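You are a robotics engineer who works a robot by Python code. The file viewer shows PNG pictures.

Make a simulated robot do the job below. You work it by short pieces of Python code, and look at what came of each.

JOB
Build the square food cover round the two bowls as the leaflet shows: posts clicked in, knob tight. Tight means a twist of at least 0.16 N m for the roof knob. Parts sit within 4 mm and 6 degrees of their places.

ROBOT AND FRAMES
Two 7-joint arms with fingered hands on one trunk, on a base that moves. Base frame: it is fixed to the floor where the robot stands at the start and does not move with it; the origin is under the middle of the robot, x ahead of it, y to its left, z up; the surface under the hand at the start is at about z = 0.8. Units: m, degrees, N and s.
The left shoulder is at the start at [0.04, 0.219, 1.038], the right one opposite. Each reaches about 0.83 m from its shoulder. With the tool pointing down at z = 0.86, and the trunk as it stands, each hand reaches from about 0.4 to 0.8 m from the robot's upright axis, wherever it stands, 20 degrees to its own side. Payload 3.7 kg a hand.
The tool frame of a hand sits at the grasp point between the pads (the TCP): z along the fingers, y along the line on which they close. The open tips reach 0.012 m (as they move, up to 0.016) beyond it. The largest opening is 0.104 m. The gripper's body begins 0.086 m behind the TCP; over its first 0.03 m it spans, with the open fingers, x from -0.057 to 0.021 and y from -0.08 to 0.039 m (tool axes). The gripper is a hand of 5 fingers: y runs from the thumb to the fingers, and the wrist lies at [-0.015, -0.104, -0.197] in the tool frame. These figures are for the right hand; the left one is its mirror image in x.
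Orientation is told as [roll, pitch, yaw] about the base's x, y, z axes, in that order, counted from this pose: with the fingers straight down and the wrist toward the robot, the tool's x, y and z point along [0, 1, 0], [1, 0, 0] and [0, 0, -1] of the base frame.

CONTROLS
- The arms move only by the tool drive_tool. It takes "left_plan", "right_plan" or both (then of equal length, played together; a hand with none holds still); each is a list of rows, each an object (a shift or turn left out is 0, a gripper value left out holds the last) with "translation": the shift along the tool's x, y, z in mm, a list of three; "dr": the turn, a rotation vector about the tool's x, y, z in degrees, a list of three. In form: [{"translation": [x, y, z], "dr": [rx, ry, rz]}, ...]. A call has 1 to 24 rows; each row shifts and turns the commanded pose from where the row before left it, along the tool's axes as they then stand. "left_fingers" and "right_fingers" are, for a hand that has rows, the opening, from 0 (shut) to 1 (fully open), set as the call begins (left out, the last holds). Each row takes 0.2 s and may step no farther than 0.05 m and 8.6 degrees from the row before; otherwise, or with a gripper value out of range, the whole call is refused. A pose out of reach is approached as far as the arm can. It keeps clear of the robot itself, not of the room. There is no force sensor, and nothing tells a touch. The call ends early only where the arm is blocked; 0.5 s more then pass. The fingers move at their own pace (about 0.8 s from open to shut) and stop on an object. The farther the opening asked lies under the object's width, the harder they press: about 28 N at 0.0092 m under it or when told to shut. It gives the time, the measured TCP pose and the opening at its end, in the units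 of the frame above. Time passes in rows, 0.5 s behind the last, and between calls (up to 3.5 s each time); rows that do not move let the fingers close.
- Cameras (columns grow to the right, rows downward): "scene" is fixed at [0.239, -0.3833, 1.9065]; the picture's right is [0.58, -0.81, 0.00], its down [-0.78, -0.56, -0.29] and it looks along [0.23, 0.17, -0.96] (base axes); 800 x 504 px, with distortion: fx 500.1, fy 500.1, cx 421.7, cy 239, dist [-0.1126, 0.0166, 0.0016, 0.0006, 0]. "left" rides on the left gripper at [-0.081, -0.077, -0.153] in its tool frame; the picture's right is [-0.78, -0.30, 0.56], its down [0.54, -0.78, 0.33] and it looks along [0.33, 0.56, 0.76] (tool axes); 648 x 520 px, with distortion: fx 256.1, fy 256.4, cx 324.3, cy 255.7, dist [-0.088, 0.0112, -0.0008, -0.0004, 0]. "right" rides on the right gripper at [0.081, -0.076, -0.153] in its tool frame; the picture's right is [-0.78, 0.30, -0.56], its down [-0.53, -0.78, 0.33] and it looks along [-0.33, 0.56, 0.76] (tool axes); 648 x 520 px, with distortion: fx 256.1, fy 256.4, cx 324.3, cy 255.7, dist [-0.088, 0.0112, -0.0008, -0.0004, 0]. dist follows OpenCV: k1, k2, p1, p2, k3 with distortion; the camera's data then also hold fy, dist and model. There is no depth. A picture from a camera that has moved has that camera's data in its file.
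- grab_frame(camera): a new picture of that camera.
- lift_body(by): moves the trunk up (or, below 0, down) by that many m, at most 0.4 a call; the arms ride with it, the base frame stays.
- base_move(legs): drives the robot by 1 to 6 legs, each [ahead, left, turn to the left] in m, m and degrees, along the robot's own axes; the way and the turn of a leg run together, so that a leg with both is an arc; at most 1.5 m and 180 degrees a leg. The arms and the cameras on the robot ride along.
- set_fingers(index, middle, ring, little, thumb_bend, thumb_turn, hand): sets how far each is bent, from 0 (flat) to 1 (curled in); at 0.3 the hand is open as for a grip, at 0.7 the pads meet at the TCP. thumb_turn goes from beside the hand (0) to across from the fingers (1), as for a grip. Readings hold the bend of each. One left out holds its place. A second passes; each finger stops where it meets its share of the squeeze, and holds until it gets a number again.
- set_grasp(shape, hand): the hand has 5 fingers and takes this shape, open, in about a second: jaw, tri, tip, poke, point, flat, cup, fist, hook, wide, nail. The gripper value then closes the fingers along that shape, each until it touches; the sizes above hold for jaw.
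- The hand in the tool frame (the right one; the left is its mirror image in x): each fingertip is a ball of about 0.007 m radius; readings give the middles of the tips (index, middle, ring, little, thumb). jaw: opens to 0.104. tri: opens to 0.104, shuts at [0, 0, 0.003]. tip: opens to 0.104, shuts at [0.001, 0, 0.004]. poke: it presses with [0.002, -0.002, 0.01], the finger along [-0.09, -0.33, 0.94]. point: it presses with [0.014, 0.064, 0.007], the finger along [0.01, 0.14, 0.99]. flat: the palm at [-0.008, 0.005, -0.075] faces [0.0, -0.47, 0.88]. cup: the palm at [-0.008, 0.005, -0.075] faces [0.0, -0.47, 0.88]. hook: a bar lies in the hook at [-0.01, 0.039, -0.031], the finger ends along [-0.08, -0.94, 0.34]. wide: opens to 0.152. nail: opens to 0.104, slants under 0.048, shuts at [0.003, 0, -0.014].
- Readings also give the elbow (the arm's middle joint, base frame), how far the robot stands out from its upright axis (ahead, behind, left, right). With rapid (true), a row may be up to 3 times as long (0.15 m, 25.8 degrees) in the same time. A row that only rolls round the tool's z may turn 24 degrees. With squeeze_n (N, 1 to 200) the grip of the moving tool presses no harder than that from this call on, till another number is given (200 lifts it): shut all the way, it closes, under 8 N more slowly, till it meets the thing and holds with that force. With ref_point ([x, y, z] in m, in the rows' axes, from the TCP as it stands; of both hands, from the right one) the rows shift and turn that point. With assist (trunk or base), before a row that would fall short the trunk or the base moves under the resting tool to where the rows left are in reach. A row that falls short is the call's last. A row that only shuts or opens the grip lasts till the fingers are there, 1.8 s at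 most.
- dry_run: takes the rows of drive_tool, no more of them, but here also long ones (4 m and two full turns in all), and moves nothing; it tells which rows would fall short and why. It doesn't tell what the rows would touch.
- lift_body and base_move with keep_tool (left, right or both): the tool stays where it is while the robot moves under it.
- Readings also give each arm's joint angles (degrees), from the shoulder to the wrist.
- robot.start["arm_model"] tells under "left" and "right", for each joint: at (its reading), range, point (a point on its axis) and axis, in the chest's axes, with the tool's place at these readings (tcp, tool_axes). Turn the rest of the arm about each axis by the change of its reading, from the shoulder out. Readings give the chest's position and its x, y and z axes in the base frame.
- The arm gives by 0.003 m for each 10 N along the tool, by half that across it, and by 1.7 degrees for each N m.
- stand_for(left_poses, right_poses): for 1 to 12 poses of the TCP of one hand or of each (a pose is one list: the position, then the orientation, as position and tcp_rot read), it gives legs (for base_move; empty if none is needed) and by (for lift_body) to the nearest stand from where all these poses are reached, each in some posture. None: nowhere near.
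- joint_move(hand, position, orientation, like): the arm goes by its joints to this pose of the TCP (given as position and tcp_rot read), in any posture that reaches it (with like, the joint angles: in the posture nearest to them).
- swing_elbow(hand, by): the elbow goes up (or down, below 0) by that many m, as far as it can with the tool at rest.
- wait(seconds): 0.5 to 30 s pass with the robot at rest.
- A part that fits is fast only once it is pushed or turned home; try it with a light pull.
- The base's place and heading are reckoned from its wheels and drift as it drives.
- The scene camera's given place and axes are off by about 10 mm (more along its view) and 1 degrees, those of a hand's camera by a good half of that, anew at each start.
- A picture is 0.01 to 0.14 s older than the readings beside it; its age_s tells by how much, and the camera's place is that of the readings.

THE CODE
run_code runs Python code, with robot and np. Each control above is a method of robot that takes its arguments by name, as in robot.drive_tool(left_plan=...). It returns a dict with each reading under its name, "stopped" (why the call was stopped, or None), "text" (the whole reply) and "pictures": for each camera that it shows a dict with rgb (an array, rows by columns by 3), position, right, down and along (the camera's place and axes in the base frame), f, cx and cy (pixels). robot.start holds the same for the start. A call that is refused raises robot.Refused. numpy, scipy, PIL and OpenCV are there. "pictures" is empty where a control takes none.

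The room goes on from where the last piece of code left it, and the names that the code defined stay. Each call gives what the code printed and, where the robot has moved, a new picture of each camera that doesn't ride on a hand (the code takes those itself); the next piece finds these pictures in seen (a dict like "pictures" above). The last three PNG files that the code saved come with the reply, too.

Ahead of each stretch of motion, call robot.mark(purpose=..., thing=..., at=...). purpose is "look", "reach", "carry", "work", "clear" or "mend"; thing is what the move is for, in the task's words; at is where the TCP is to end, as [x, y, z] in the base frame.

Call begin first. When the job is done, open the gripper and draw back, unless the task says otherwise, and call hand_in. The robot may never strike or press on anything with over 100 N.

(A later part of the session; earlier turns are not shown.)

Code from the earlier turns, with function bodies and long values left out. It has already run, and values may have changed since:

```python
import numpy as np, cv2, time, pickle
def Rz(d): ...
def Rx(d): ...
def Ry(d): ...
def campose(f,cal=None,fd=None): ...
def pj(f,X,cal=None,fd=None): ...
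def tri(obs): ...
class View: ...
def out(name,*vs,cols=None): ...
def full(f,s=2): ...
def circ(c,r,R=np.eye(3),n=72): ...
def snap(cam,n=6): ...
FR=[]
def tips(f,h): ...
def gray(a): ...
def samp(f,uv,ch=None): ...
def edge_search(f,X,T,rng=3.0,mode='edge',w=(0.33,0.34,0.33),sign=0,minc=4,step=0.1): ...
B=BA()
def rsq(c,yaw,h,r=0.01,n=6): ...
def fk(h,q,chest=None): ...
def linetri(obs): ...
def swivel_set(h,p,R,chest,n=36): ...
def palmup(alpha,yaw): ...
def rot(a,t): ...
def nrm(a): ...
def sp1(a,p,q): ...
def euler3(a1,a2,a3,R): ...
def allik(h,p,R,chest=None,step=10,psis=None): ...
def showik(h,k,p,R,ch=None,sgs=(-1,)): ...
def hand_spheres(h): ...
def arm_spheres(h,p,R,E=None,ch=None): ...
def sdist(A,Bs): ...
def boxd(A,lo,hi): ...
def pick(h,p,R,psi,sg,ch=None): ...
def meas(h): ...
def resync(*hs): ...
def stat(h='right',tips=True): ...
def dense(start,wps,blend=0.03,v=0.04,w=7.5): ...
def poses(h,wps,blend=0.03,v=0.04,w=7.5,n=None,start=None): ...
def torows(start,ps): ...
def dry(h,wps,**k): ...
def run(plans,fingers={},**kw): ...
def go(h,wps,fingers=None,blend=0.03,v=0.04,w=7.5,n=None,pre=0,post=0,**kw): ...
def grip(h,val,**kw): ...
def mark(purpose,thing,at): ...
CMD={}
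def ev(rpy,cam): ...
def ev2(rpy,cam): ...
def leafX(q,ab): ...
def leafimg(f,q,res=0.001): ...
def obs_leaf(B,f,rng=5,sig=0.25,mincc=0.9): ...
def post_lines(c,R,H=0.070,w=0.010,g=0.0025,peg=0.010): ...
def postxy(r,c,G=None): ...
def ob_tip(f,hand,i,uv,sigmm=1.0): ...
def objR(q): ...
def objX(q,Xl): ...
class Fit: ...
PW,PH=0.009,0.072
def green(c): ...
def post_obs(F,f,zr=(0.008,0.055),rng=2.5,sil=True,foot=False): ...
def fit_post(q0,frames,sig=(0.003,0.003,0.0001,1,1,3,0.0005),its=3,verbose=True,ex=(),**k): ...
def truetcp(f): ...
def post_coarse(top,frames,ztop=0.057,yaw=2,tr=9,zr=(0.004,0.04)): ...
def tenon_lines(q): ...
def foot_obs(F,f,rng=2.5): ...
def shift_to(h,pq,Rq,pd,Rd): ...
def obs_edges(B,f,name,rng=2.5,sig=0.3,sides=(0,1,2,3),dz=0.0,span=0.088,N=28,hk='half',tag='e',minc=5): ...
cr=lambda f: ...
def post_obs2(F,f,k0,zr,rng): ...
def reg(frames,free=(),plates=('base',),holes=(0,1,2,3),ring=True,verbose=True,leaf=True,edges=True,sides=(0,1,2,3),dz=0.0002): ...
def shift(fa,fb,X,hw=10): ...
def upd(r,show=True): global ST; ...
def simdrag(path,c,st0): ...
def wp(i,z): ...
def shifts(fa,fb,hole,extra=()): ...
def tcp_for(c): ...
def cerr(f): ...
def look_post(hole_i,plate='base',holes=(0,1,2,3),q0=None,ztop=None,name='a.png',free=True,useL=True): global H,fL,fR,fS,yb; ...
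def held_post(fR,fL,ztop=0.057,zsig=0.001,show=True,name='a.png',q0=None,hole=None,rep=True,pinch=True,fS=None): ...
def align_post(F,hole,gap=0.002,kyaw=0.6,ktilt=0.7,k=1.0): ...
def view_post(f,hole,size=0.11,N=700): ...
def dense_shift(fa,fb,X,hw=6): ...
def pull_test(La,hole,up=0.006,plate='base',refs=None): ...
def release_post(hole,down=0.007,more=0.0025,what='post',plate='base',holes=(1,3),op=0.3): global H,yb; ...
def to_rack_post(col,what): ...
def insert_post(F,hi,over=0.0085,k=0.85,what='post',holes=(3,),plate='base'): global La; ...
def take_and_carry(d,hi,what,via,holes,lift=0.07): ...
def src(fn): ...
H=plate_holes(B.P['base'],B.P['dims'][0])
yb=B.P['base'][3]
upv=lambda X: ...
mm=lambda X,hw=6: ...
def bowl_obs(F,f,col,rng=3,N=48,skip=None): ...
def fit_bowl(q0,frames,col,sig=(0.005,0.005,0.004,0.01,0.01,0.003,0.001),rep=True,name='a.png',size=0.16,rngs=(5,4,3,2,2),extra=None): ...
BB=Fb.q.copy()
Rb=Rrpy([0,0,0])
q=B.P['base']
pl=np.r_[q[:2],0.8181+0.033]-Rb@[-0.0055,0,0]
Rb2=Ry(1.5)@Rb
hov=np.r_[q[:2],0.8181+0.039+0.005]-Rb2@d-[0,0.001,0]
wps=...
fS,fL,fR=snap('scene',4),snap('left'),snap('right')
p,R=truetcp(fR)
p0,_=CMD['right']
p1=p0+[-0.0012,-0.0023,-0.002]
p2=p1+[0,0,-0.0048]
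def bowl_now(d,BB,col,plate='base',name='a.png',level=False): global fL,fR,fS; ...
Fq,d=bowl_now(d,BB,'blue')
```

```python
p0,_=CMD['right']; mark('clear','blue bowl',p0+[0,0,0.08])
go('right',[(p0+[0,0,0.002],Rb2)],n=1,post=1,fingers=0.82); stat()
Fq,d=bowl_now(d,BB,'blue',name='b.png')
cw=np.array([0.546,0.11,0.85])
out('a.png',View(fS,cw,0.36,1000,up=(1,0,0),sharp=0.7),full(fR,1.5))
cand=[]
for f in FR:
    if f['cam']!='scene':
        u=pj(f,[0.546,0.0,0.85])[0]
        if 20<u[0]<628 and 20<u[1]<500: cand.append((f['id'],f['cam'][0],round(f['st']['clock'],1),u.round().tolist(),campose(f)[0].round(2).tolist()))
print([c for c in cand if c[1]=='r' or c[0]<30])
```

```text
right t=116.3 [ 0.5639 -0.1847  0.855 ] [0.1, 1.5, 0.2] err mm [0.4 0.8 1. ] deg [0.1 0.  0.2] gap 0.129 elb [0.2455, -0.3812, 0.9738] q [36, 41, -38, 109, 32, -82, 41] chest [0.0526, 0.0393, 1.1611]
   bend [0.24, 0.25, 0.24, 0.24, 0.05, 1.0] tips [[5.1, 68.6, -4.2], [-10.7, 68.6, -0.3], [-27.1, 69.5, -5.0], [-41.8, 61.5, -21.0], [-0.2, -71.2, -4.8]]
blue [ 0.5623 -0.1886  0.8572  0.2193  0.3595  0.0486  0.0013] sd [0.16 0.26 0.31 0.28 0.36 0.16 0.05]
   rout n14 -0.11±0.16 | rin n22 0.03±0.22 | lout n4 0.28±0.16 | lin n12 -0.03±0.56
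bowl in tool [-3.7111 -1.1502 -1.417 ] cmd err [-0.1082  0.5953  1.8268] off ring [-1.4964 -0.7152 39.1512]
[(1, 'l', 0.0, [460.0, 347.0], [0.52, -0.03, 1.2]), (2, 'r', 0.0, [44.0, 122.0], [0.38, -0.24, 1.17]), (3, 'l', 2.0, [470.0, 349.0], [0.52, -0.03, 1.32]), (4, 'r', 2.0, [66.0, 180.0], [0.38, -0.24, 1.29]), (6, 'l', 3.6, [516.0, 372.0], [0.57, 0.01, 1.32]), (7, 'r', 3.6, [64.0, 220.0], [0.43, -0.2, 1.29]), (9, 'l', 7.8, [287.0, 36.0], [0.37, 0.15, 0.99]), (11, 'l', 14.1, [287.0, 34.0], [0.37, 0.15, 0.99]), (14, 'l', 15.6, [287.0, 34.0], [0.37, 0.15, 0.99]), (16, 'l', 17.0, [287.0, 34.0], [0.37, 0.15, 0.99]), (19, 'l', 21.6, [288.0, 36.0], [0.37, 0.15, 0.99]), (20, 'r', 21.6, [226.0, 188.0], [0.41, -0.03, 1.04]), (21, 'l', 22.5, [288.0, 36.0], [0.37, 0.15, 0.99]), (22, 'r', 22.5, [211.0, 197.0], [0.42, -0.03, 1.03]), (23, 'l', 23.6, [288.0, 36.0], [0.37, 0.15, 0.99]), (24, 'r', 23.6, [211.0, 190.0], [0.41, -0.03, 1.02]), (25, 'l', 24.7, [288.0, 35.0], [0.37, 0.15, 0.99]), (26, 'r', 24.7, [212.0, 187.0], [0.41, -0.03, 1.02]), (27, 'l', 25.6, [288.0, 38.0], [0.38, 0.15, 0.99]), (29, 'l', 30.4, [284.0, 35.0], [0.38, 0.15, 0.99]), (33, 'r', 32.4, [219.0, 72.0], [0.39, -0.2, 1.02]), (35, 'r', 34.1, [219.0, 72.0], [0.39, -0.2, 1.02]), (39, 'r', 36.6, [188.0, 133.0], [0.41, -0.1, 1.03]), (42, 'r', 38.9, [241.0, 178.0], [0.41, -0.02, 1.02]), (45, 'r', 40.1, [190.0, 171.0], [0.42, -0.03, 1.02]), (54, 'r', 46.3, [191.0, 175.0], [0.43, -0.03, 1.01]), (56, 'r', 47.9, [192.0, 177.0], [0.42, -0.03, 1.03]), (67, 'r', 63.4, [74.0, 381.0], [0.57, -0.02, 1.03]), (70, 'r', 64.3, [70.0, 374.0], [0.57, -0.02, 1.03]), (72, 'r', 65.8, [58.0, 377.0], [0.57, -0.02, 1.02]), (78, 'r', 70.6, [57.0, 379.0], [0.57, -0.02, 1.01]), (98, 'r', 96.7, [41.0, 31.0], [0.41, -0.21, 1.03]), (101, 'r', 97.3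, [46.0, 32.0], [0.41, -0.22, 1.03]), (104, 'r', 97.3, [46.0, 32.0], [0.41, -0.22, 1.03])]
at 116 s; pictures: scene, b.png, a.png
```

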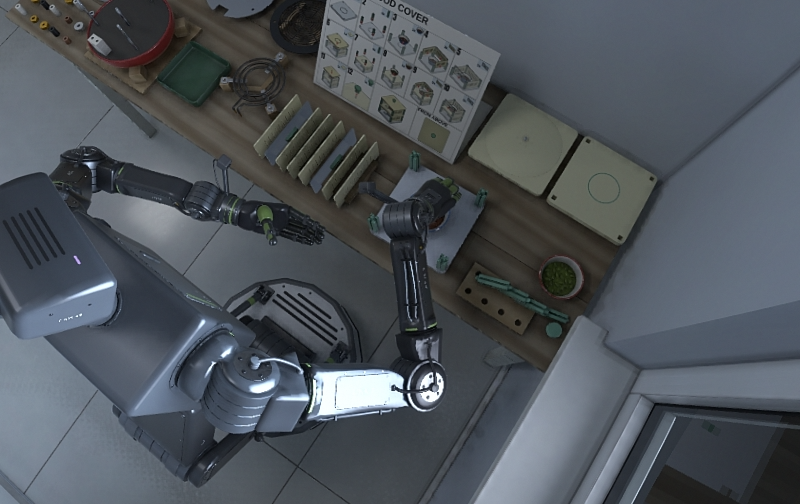

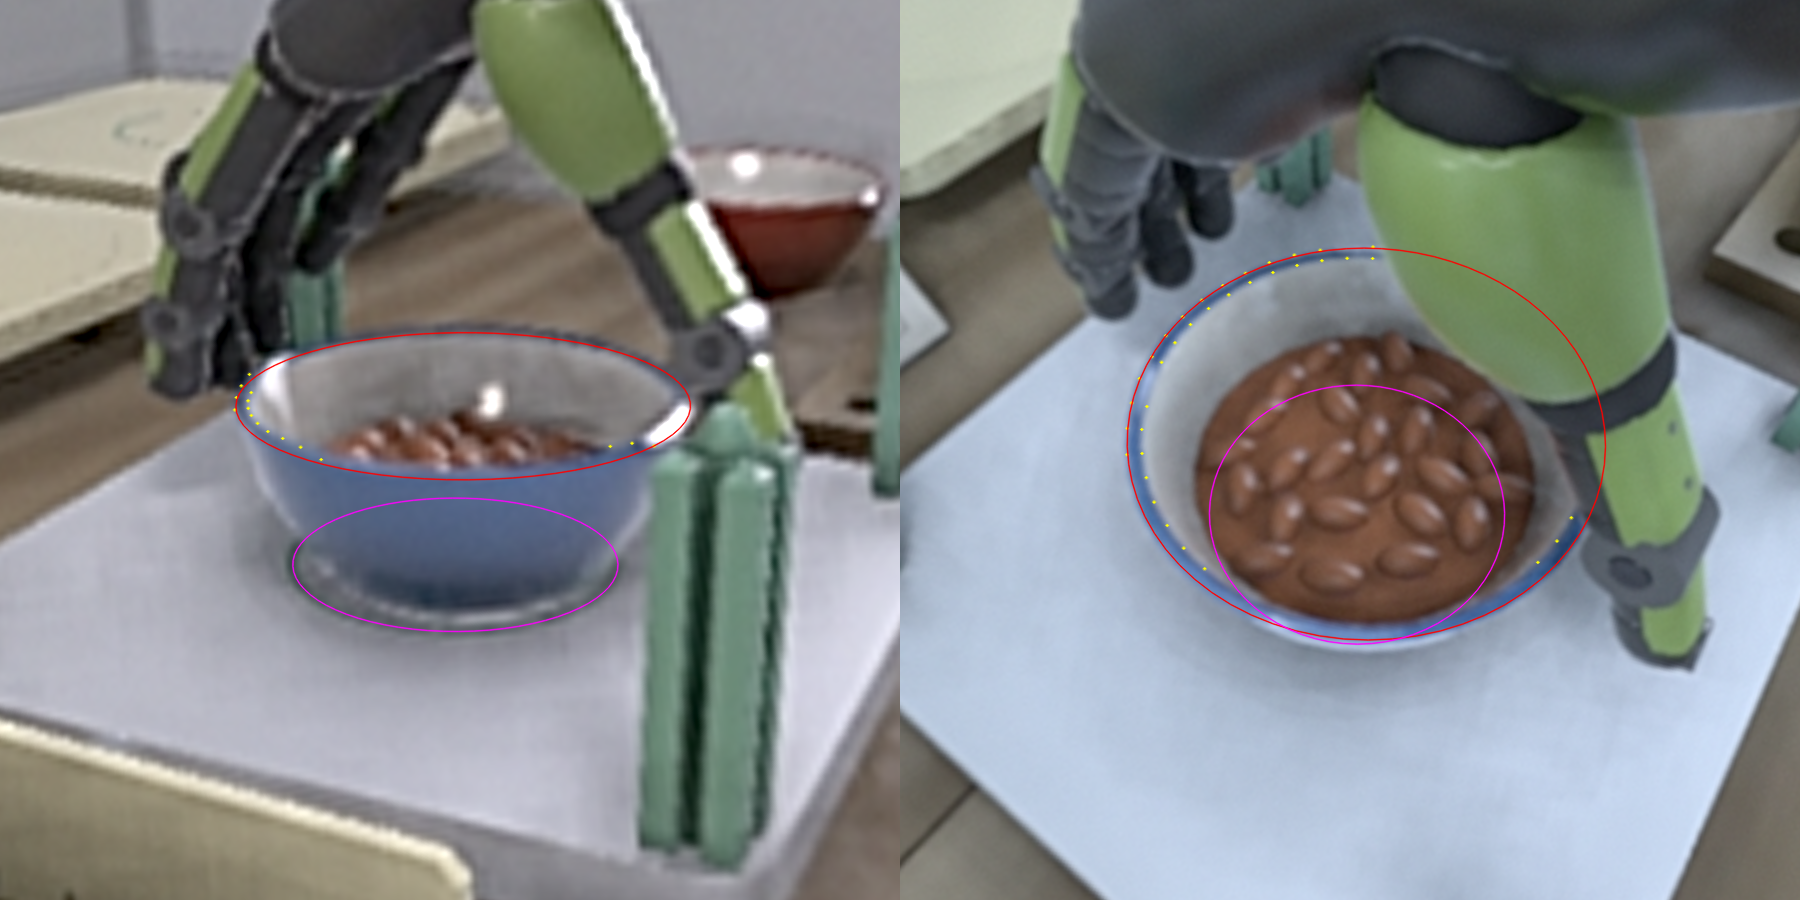

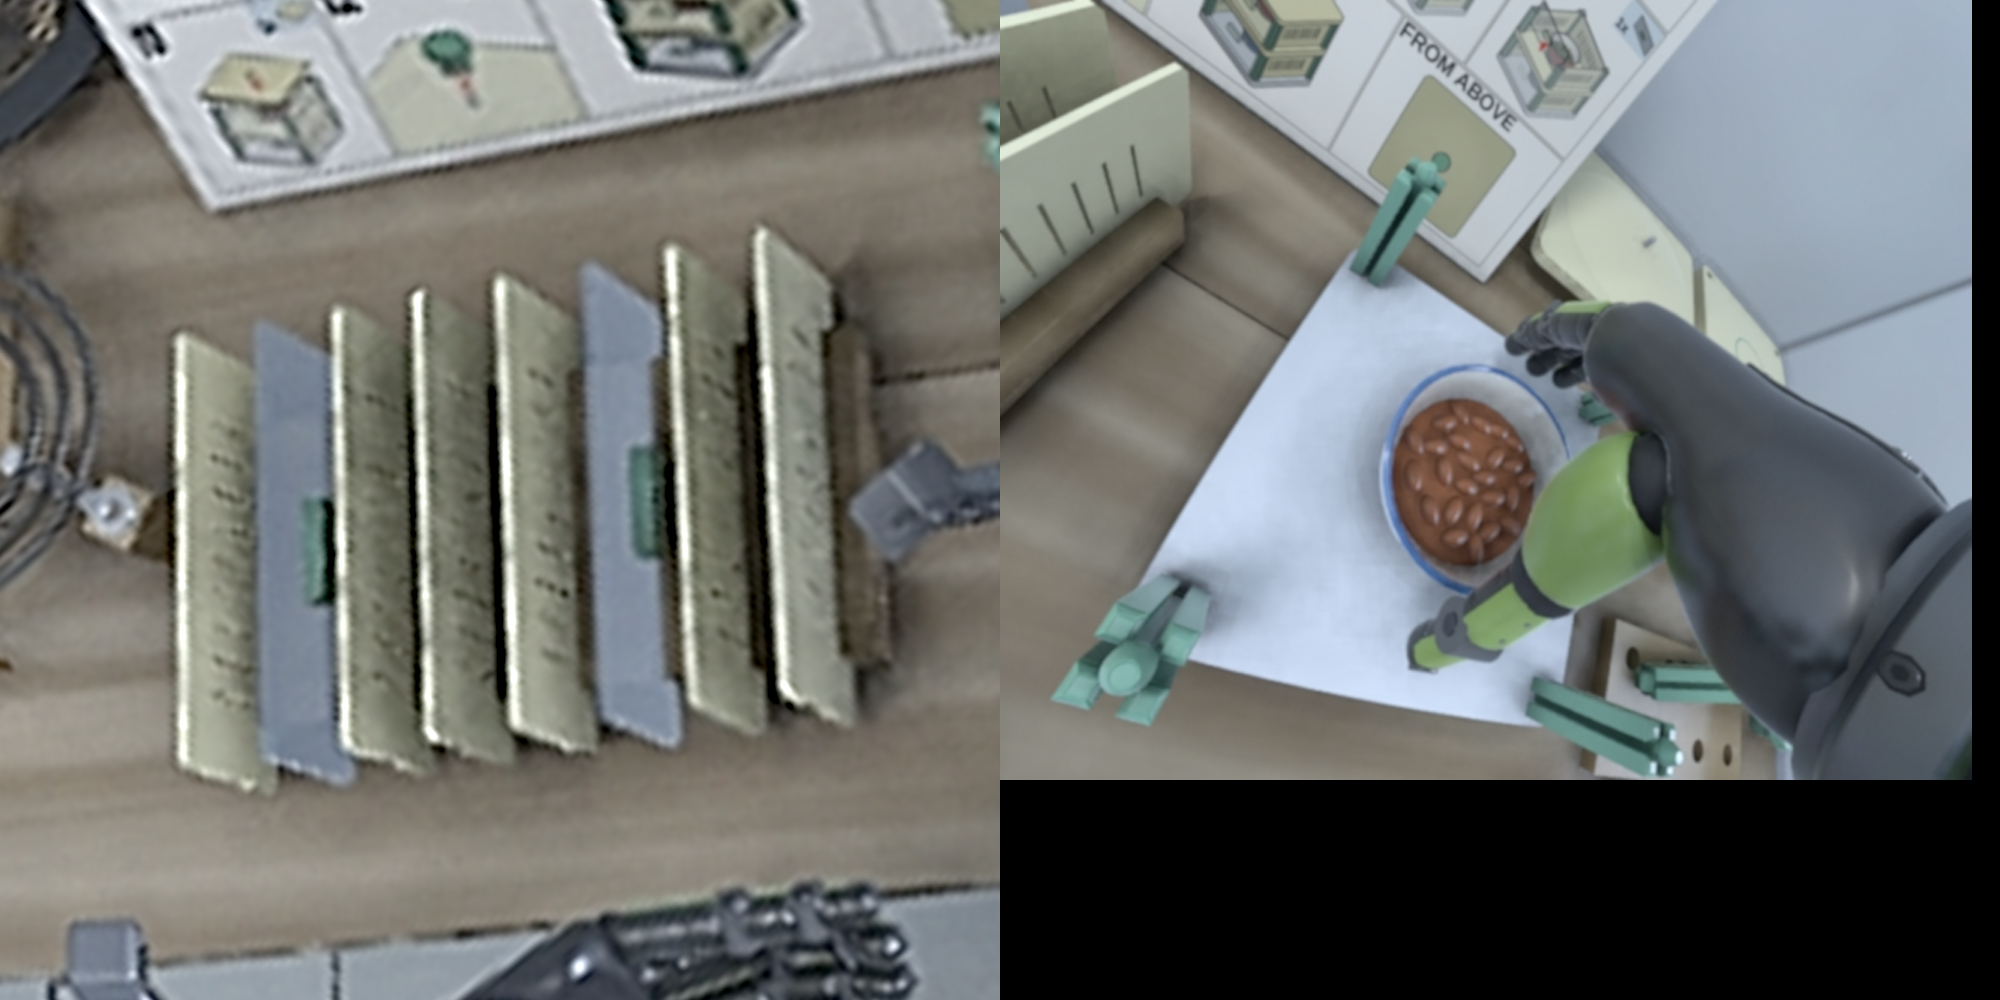

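```python
out('a.png',*[View(FR[i],[0.546,0.03,0.84],0.26,800,sharp=0.7,up=(0,0,1) if i not in(1,) else (1,0,0)) for i in (1,42,39,67)],cols=2)
out('b.png',View(fL,[0.546,0.03,0.84],0.26,900,sharp=0.7),View(FR[33],[0.546,0.0,0.84],0.22,900,sharp=0.7))
```

```text
at 116 s; pictures: a.png, b.png
```

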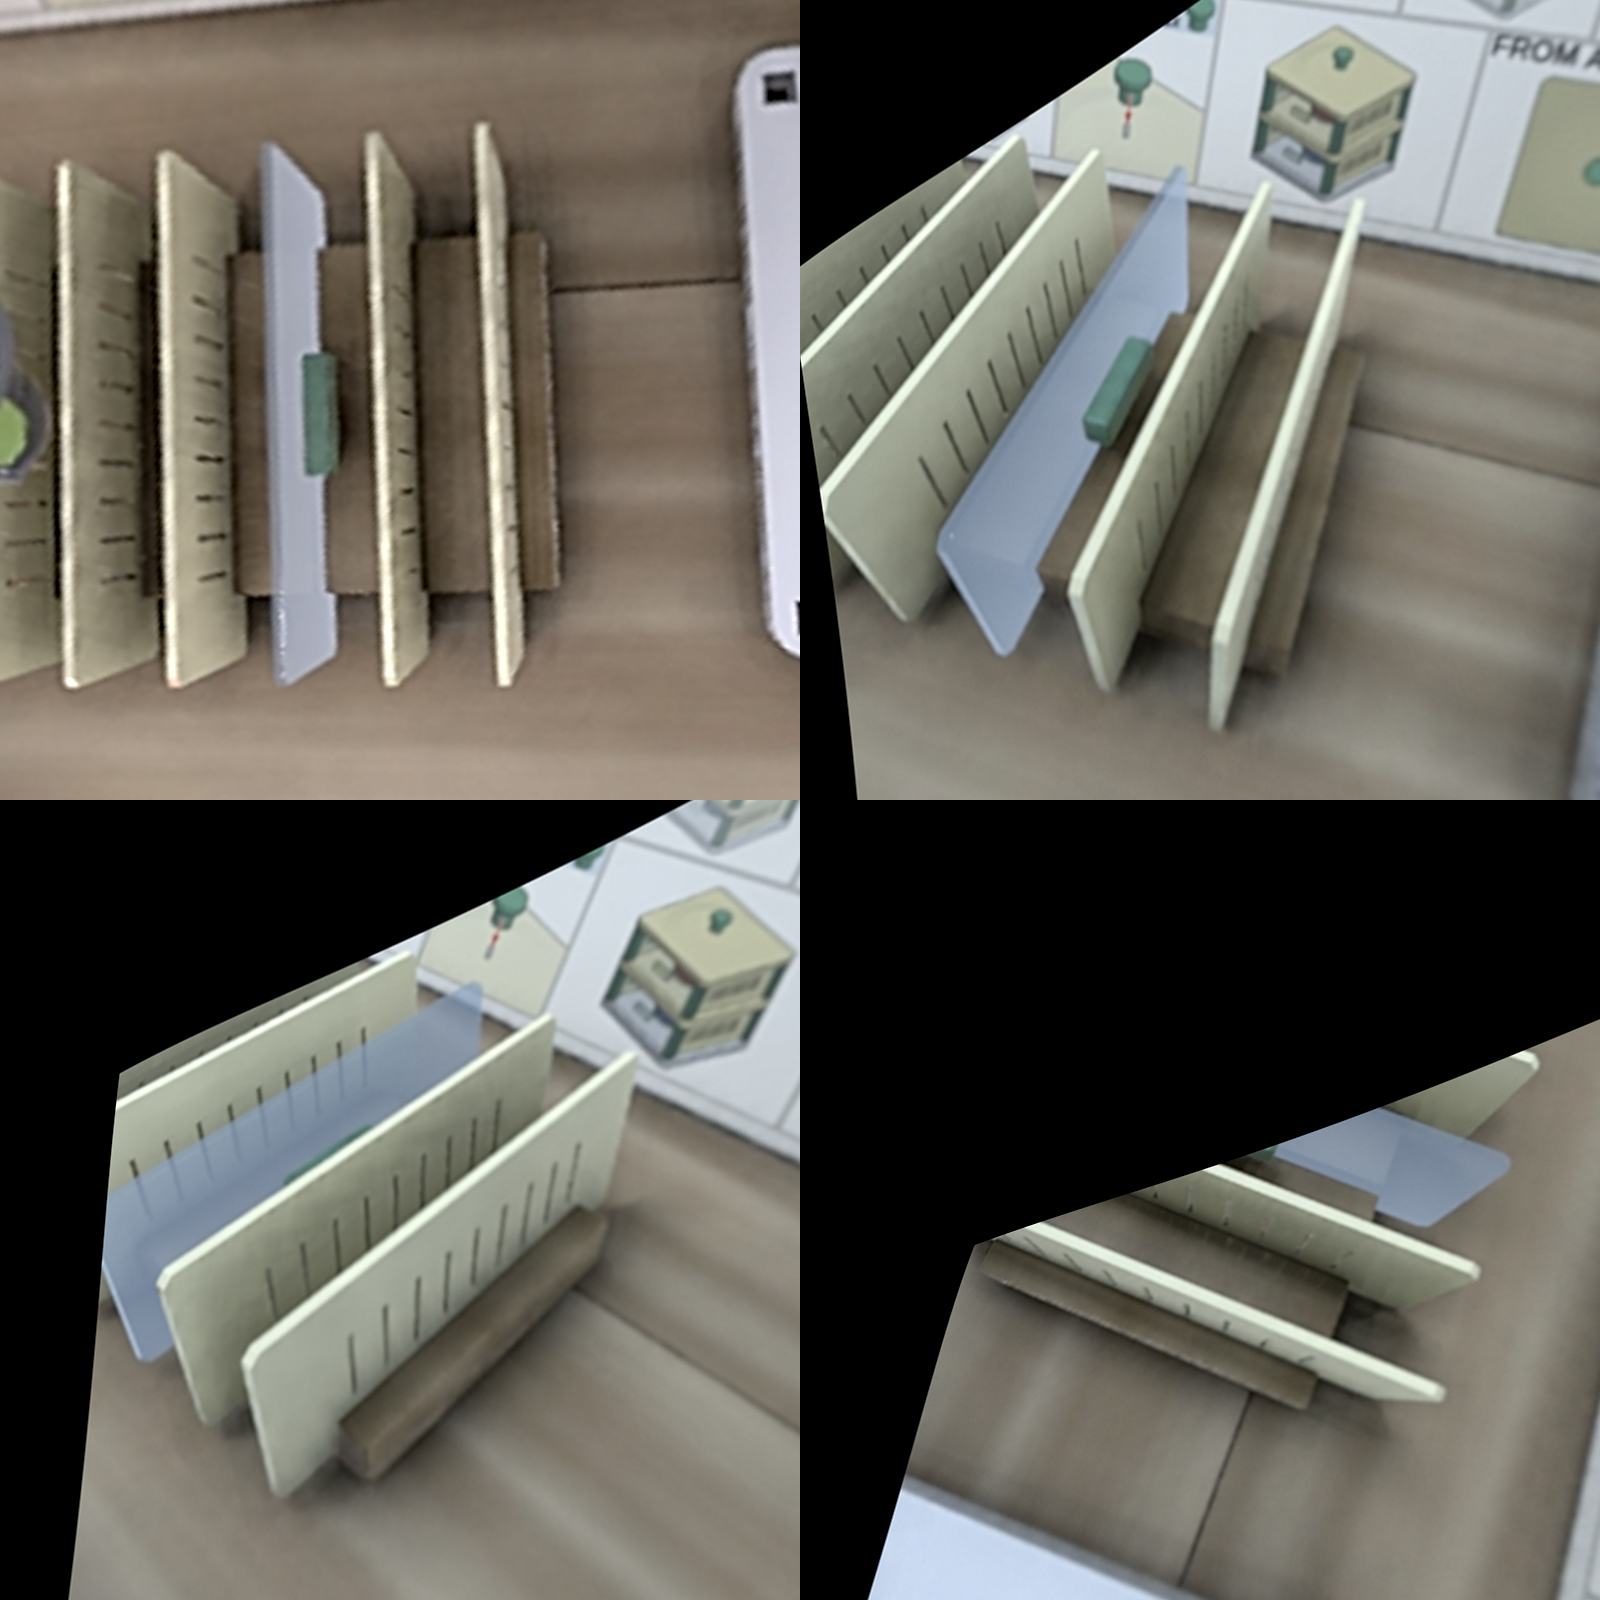

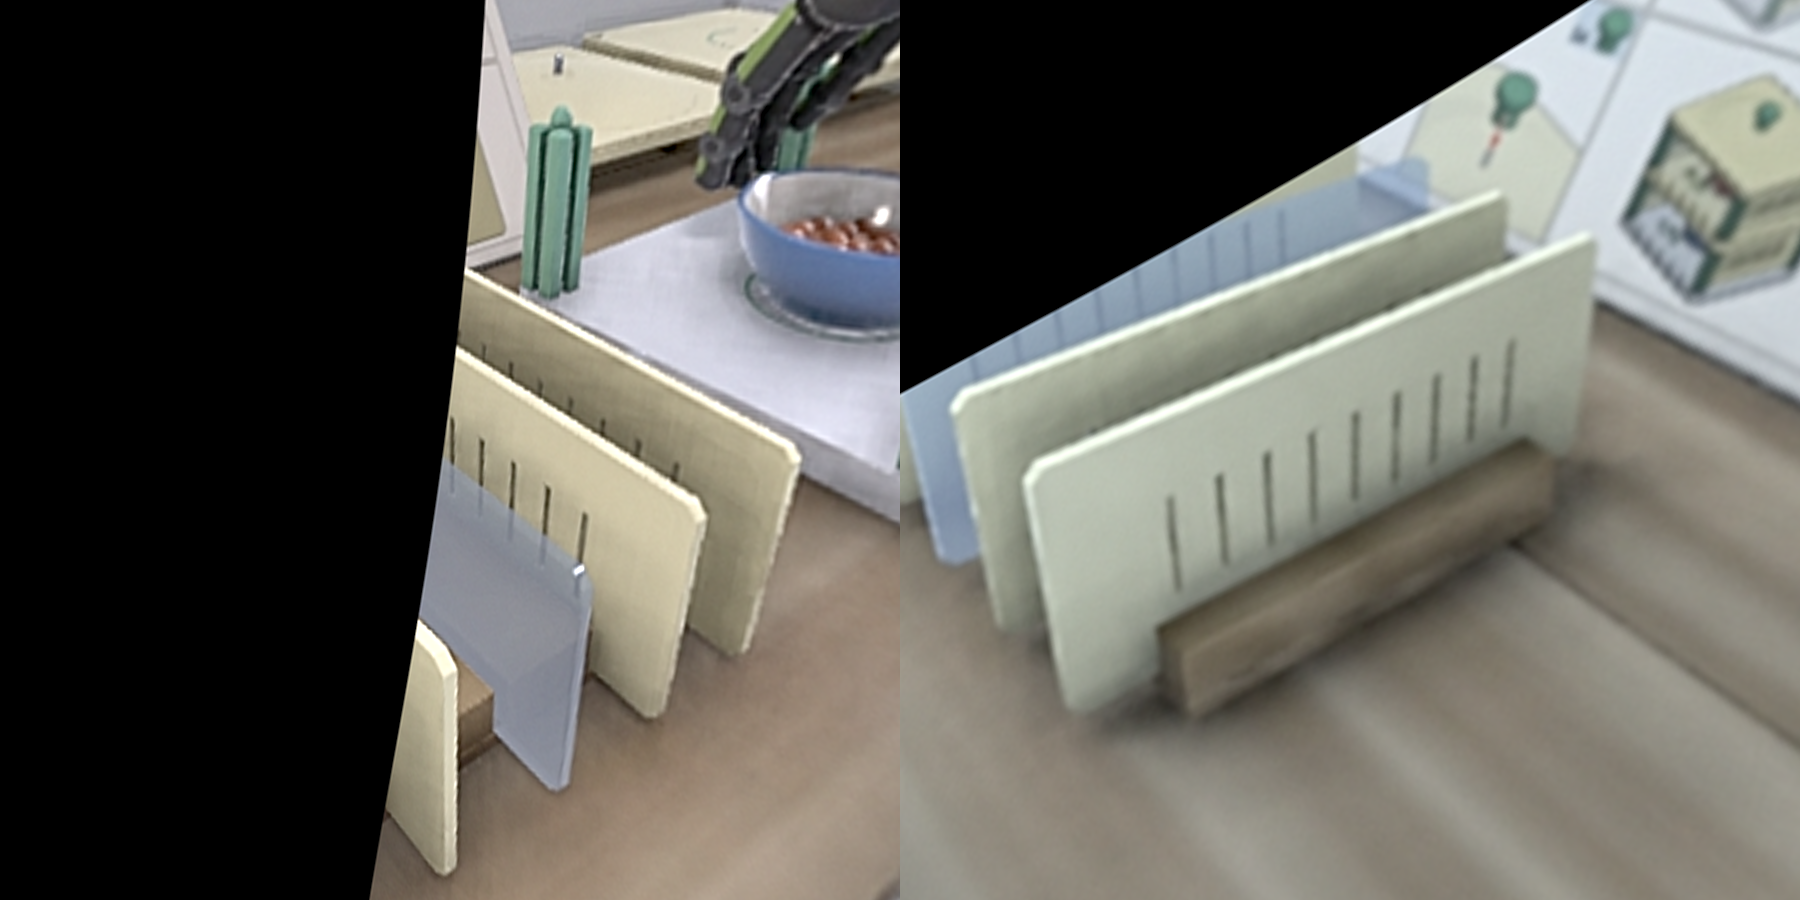

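```python
v33=View(FR[33],[0.546,0.0,0.84],0.22,900); v42=View(FR[42],[0.546,0.03,0.84],0.26,800); v39=View(FR[39],[0.546,0.03,0.84],0.26,800); v1=View(FR[1],[0.546,0.03,0.84],0.26,800,up=(1,0,0))
print(tri([(FR[33],v33.uv(126,462)),(FR[42],v42.uv(421,632)),(FR[39],v39.uv(243,555)),(FR[1],v1.uv(505,686))]))
print(tri([(FR[33],v33.uv(693,230)),(FR[42],v42.uv(559,198)),(FR[39],v39.uv(633,249)),(FR[1],v1.uv(482,122))]))
print(tri([(FR[33],v33.uv(168,716)),(FR[42],v42.uv(417,730)),(FR[39],v39.uv(277,702))]))
for (a,b_) in [((271,495),(352-0,535)),((278,590),(354,592)),((613,342),(579,346)),((607,427),(572,406))]:
    print(tri([(FR[33],v33.uv(*a)),(FR[39],v39.uv(*b_))]))
```

```text
(array([ 0.4619, -0.0062,  0.8767]), [1.0, 0.6, 0.5, 0.1])
(array([0.6249, 0.0004, 0.8745]), [0.9, 1.1, 0.9, 1.1])
(array([ 0.4615, -0.0065,  0.8068]), [0.3, 0.2, 0.5])
(array([ 0.4921, -0.0073,  0.8556]), [0.4, 0.4])
(array([ 0.4919, -0.0064,  0.8281]), [0.3, 0.3])
(array([ 0.5957, -0.0028,  0.8535]), [0.6, 0.6])
(array([ 0.5928, -0.0062,  0.8303]), [0.4, 0.4])
at 116 s; pictures: none, as the robot has not moved
```

```python
src11='''
WD=np.array([0.083,0.069,0.0015,0.0126])  # half length, height, half thickness, slit pitch
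def beige(c): return (np.abs(c[...,0]-c[...,1])<0.11*gray(c))&(c[...,2]<c[...,1])&(c[...,1]>c[...,2]*1.03)
def panel_lines(q,D=None,ch=0.003):
    D=WD if D is None else D; L,Hh,T=D[:3]
    o=np.array([[-L+ch,0],[L-ch,0],[L,ch],[L,Hh-ch],[L-ch,Hh],[-L+ch,Hh],[-L,Hh-ch],[-L,ch],[-L+ch,0]])
    return [objX(q,np.c_[o[:,0],np.full(9,s*T),o[:,1]]) for s in(1,-1)]
def panel_obs(F,f,rng=2.5,slits=True,edges=('top','e+','e-','bot'),door=False,zr=(0.008,0.061),xr=(-0.075,0.075),hide=None,minc=3,dims=True):
    q=F.q; pos=campose(f)[0]; R=objR(q); dl=R.T@(pos-q[:3])
    Dq=(lambda q:q[6:10]) if dims else (lambda q:WD)
    D=Dq(q); sy=np.sign(dl[1])
    def vis(X): return np.ones(len(X),bool) if hide is None else ~hide(f,X)
    if slits and not door:
        for k in range(-4,5):
            zs=D[1]/2+np.linspace(-0.010,0.010,6)
            fn=lambda q,m=slice(None),k=k,zs=zs:objX(q,np.c_[np.full(6,k*Dq(q)[3]),np.full(6,sy*Dq(q)[2]),zs][m])
            X=fn(q); v=nrm(pos-X[2])
            if abs(v@R[:,1])<0.25: continue
            sp=np.linalg.norm(pj(f,X[2]+R[:,0]*D[3])-pj(f,X[2]))
            ok,uv,n=edge_search(f,X,np.tile(R[:,2],(6,1)),min(rng,sp*0.35),'ridge',sign=1,minc=3)
            c1=samp(f,(uv+n*2.2)[None])[0]; c2=samp(f,(uv-n*2.2)[None])[0]; ok&=beige(c1)&beige(c2)&vis(X)
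            if ok.sum()>=3: F.add('sl',f,lambda q,m=ok.copy(),fn=fn:fn(q,m),uv[ok],n[ok],0.35)
    for e in edges:
        if e in('top','bot'):
            N=20; s=np.linspace(*xr,N); no=np.array([0,0,1. if e=='top' else -1]); T=R[:,0]
            loc=lambda q,yy,s=s,e=e:np.c_[s,np.full(len(s),yy*Dq(q)[2]),np.full(len(s),Dq(q)[1] if e=='top' else 0)]
        else:
            N=12; s=np.linspace(*zr,N); sg=1 if e=='e+' else -1; no=np.array([sg,0,0.]); T=R[:,2]
            loc=lambda q,yy,s=s,sg=sg:np.c_[np.full(len(s),sg*Dq(q)[0]),np.full(len(s),yy*Dq(q)[2]),s]
        seen=no@(dl-loc(q,0)[N//2])>0
        yy=-sy if seen else sy
        fn=lambda q,m=slice(None),loc=loc,yy=yy:objX(q,loc(q,yy)[m])
        X=fn(q); u=pj(f,X); tt=pj(f,X+T*1e-4)-u; ins=pj(f,objX(q,loc(q,sy))-R@no*0.003)-u
        s_=int(np.sign(np.median((ins*np.c_[tt[:,1],-tt[:,0]]).sum(1)))) or 1
        wid=np.abs((ins*np.c_[tt[:,1],-tt[:,0]]).sum(1))/np.linalg.norm(tt,axis=1)
        if door:
            w=np.array((-0.8,-0.2,1),np.float32); ok,uv,n=edge_search(f,X,np.tile(T,(N,1)),rng,'edge',w=w,sign=s_,minc=minc*0.6)
            ci=samp(f,(uv+s_*n*2)[None])[0]; co=samp(f,(uv-s_*n*2)[None])[0]; ok&=(ci@w>co@w+5)&(ci@w>8)
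        else:
            ok,uv,n=edge_search(f,X,np.tile(T,(N,1)),rng,'edge',minc=minc)
            ci=samp(f,(uv+s_*n*1.8)[None])[0]; co=samp(f,(uv-s_*n*2)[None])[0]; ok&=beige(ci)&((~beige(co))|(gray(co)<0.8*gray(ci)))
        ok&=vis(X)
        if ok.sum()>=3: F.add(e,f,lambda q,m=ok.copy(),fn=fn:fn(q,m),uv[ok],n[ok],0.45)
def frep(F):
    d={}
    for o in F.o: d.setdefault('%s%d%s'%(o[1]['cam'][0],o[1]['id'],o[0]),[]).extend(F.r1(o,F.q)*o[5])
    print('  ',' | '.join('%s n%d %.2f±%.2f'%(k,len(v),np.median(v),np.std(v)) for k,v in d.items()))
def fit_panel(q0,frames,sig=(0.003,0.003,0.002,3,1,2),dsig=(1e-6,)*4,rngs=(4,3,2,2),rep=True,kw={},ex=(),**k):
    F=Fit(np.r_[q0[:6],WD],np.r_[sig,dsig]); F.ex=list(ex)
    for r in rngs:
        F.o=[]
        for f in frames: panel_obs(F,f,r if f['cam']!='scene' else min(r,2),**{**k,**kw.get(f['cam'],{})})
        F.solve()
    print('panel',F.q[:3],F.q[3:6].round(2),'sd',(F.sd[:3]*1000).round(2),F.sd[3:6].round(2),(F.q[6:]*1000).round(2) if dsig[0]>1e-5 else '')
    if rep: frep(F)
    return F
def vpanel(F,f,size=0.22,N=800,c=None,asp=1.0):
    return F.draw(View(f,objX(F.q,[0,0,0.035]) if c is None else c,size,N,sharp=0.7,asp=asp,up=(1,0,0) if nrm(campose(f)[0]-F.q[:3])[2]>0.9 else (0,0,1))).lines(panel_lines(F.q,F.q[6:10]))
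'''
open('lib11.py','w').write(src11); exec(src11)
fs=[FR[i] for i in(33,35,39,42,67,1)]+[fR,fL]
Fp=fit_panel([0.5435,-0.003,0.807,0,0,2.2],fs,dsig=(0.002,0.002,0.001,0.0005),edges=('top','e+','e-'))
out('a.png',*[vpanel(Fp,f,0.22,650) for f in fs[1:7]],cols=3)
```

```text
panel [ 0.5441 -0.0027  0.8064] [-0.12  0.11  2.  ] sd [0.07 0.1  1.41] [0.1  0.07 0.03] [82.46 68.43  1.38 12.92]
   r33sl n54 0.21±0.07 | r33top n17 -0.39±0.19 | r33e+ n6 0.25±0.45 | r33e- n12 0.56±0.10 | r35sl n54 0.21±0.06 | r35top n17 -0.29±0.21 | r35e+ n6 -0.15±0.41 | r35e- n12 0.61±0.10 | r39sl n54 -0.30±0.12 | r39top n20 -0.40±0.21 | r39e+ n7 -0.30±0.15 | r39e- n12 -0.40±0.12 | r42top n20 0.09±0.13 | r42e+ n12 0.15±0.13 | r42e- n12 -0.21±0.08 | r67top n13 0.09±0.20 | r67e+ n12 0.20±0.08 | l1top n20 -0.00±0.08 | l1e+ n12 0.05±0.35 | l1e- n12 -0.45±0.12 | r135sl n29 -0.20±0.33 | r135top n8 0.91±0.12 | r135e+ n7 -0.10±0.18 | l134top n14 -0.40±0.12 | l134e- n12 0.44±0.15
<string>:63: RuntimeWarning: overflow encountered in cast
at 116 s; pictures: a.png
```

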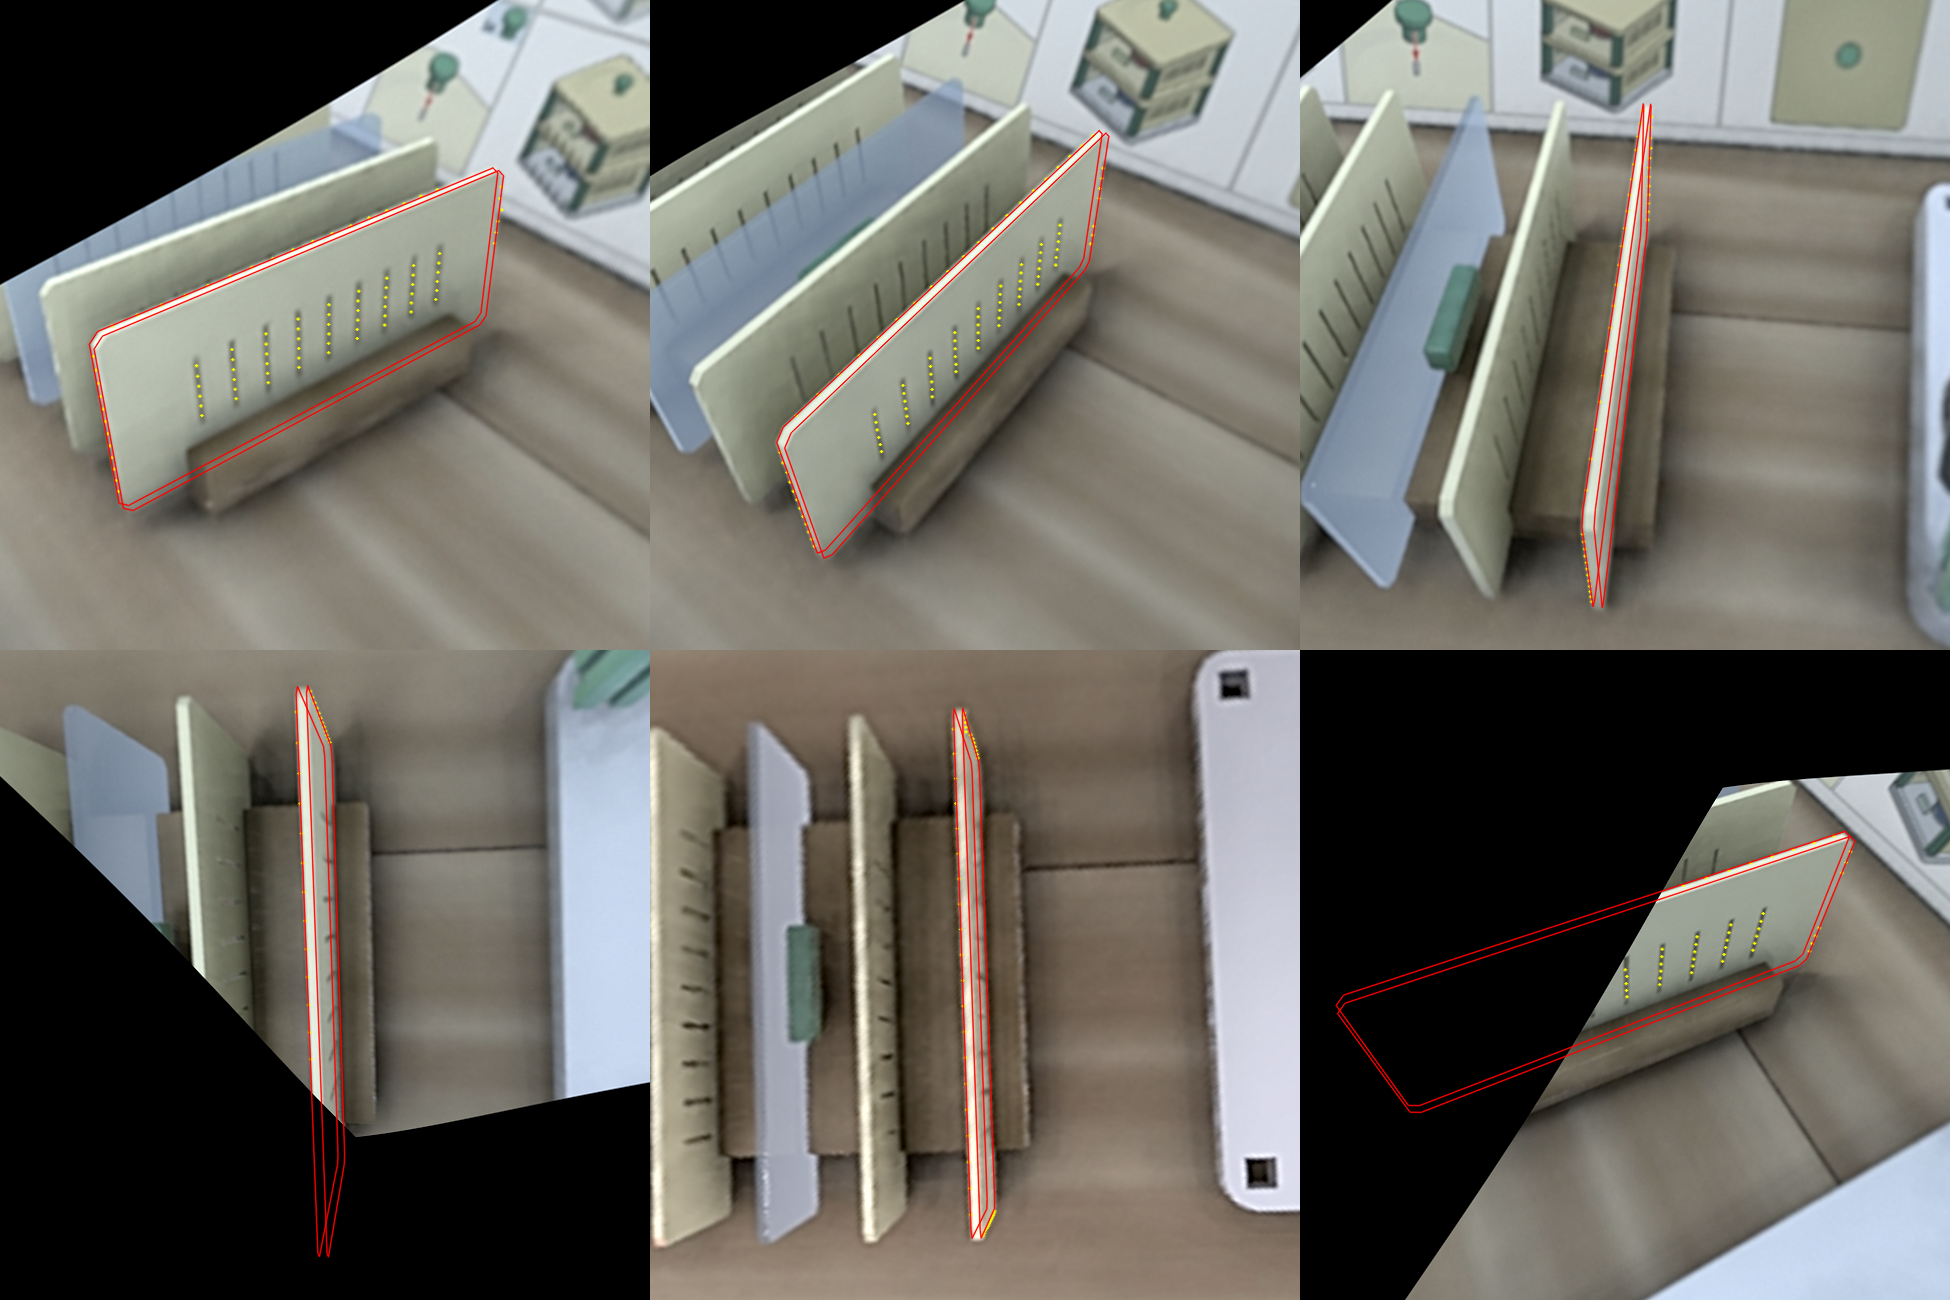

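```python
WD=np.array([0.0825,0.0688,0.0015,0.01292])
print(H, campose(fR)[0], campose(FR[129])[0])
vs=[]
for f,i in((fR,2),(FR[129],2),(fR,0),(FR[118],1)):
    v=View(f,H[i]+[0,0,0.066],0.04,800,sharp=0.8,up=(1,0,0) if i==2 else (0,0,1))
    v.line(rsq(H[i]+[0,0,PH],yb,PW,0.0001,2)); 
    for s in(1,-1):
        v.line(H[i]+np.array([[-.012,s*0.0022,PH],[.012,s*0.0022,PH]])@Rz(yb).T,(255,255,0)); v.line(H[i]+np.array([[s*0.0022,-.012,PH],[s*0.0022,.012,PH]])@Rz(yb).T,(255,255,0))
    v.line(circ(H[i]+[0,0,PH],0.004),(0,0,255)); vs.append(v)
out('a.png',*vs,cols=2)
```

```text
[[ 0.6437 -0.0944  0.8181]
 [ 0.6572 -0.2678  0.8181]
 [ 0.4703 -0.108   0.8181]
 [ 0.4839 -0.2813  0.8181]] [ 0.5002 -0.1098  0.9968] [ 0.5021 -0.1071  1.0016]
at 116 s; pictures: a.png
```

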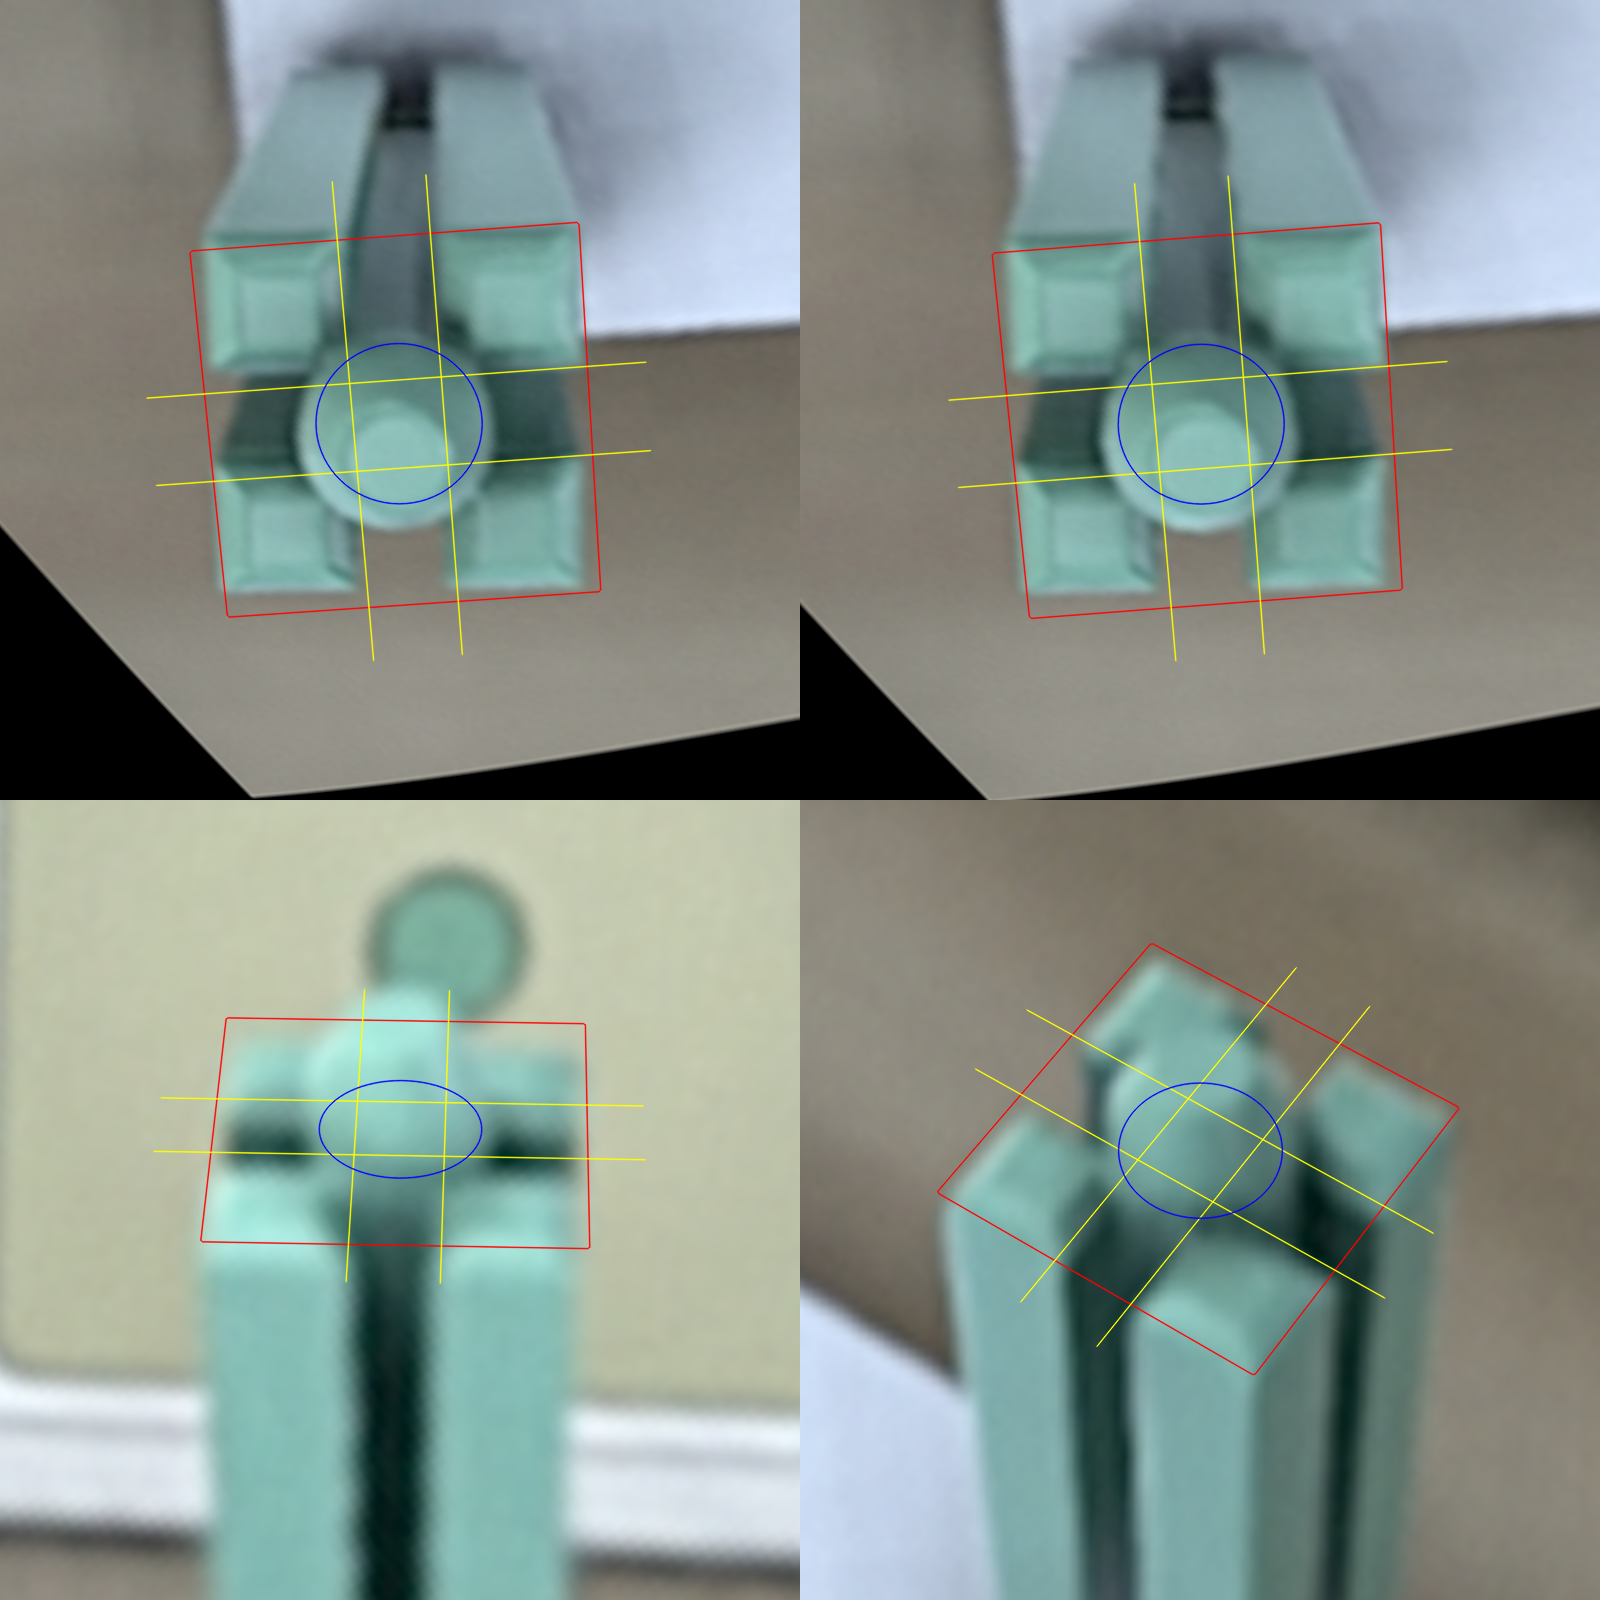

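```python
RK=[]
vs=[View(FR[1],[0.546,0.11,0.84],0.36,1000,up=(1,0,0),sharp=0.7),View(FR[42],[0.546,0.06,0.84],0.32,1000,sharp=0.7)]
ey=Rz(2.0)[:,1]
for k in range(8):
    q0=np.r_[np.array([0.5441,-0.0027,0.8061])+ey*0.0328*k,0,0,2.0]
    best=None
    for lean in(-3,0,3):
        q0[3]=lean
        import io,contextlib
        with contextlib.redirect_stdout(io.StringIO()):
            Fk=fit_panel(q0,[FR[1],FR[3],FR[6],FR[42],FR[45],FR[20],fS],sig=(0.001,0.001,0.0001,3,0.05,0.3),edges=('top','e-'),door=k in(2,6),slits=False,rngs=(3,2.5,2),zr=(0.03,0.062))
        r=Fk.res(Fk.q); sc=(np.abs(r)<1.5).sum()
        if best is None or sc>best[0]: best=(sc,Fk)
    Fk=best[1]; RK.append(Fk.q[:6].copy()); print(k+1,best[0],Fk.q[:6].round(4),'top',objX(Fk.q,[0,0,WD[1]]))
    for v in vs: v.lines(panel_lines(Fk.q)[:1])
out('a.png',*vs)
```

```text
1 224 [ 0.5436 -0.0027  0.8061  0.1253 -0.0078  2.0432] top [ 0.5436 -0.0028  0.8749]
2 222 [ 0.5425  0.0305  0.806   0.3638 -0.0159  2.0297] top [0.5425 0.0301 0.8748]
3 179 [ 0.5413  0.0632  0.806   0.3623 -0.0047  1.892 ] top [0.5413 0.0627 0.8748]
4 199 [0.5401 0.0961 0.8058 0.1707 0.0169 1.9583] top [0.5402 0.0959 0.8746]
5 158 [ 0.5391  0.1285  0.8059 -0.3618  0.003   1.9961] top [0.5391 0.1289 0.8747]
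6 124 [ 0.5381  0.1608  0.8059 -0.8932  0.0041  1.9912] top [0.5381 0.1619 0.8747]
7 48 [ 0.5365  0.1938  0.8061 -0.7028 -0.0023  2.0206] top [0.5365 0.1947 0.8749]
8 111 [ 0.5359  0.2269  0.8061 -0.8439 -0.005   2.1602] top [0.5358 0.2279 0.8749]
at 116 s; pictures: a.png
```

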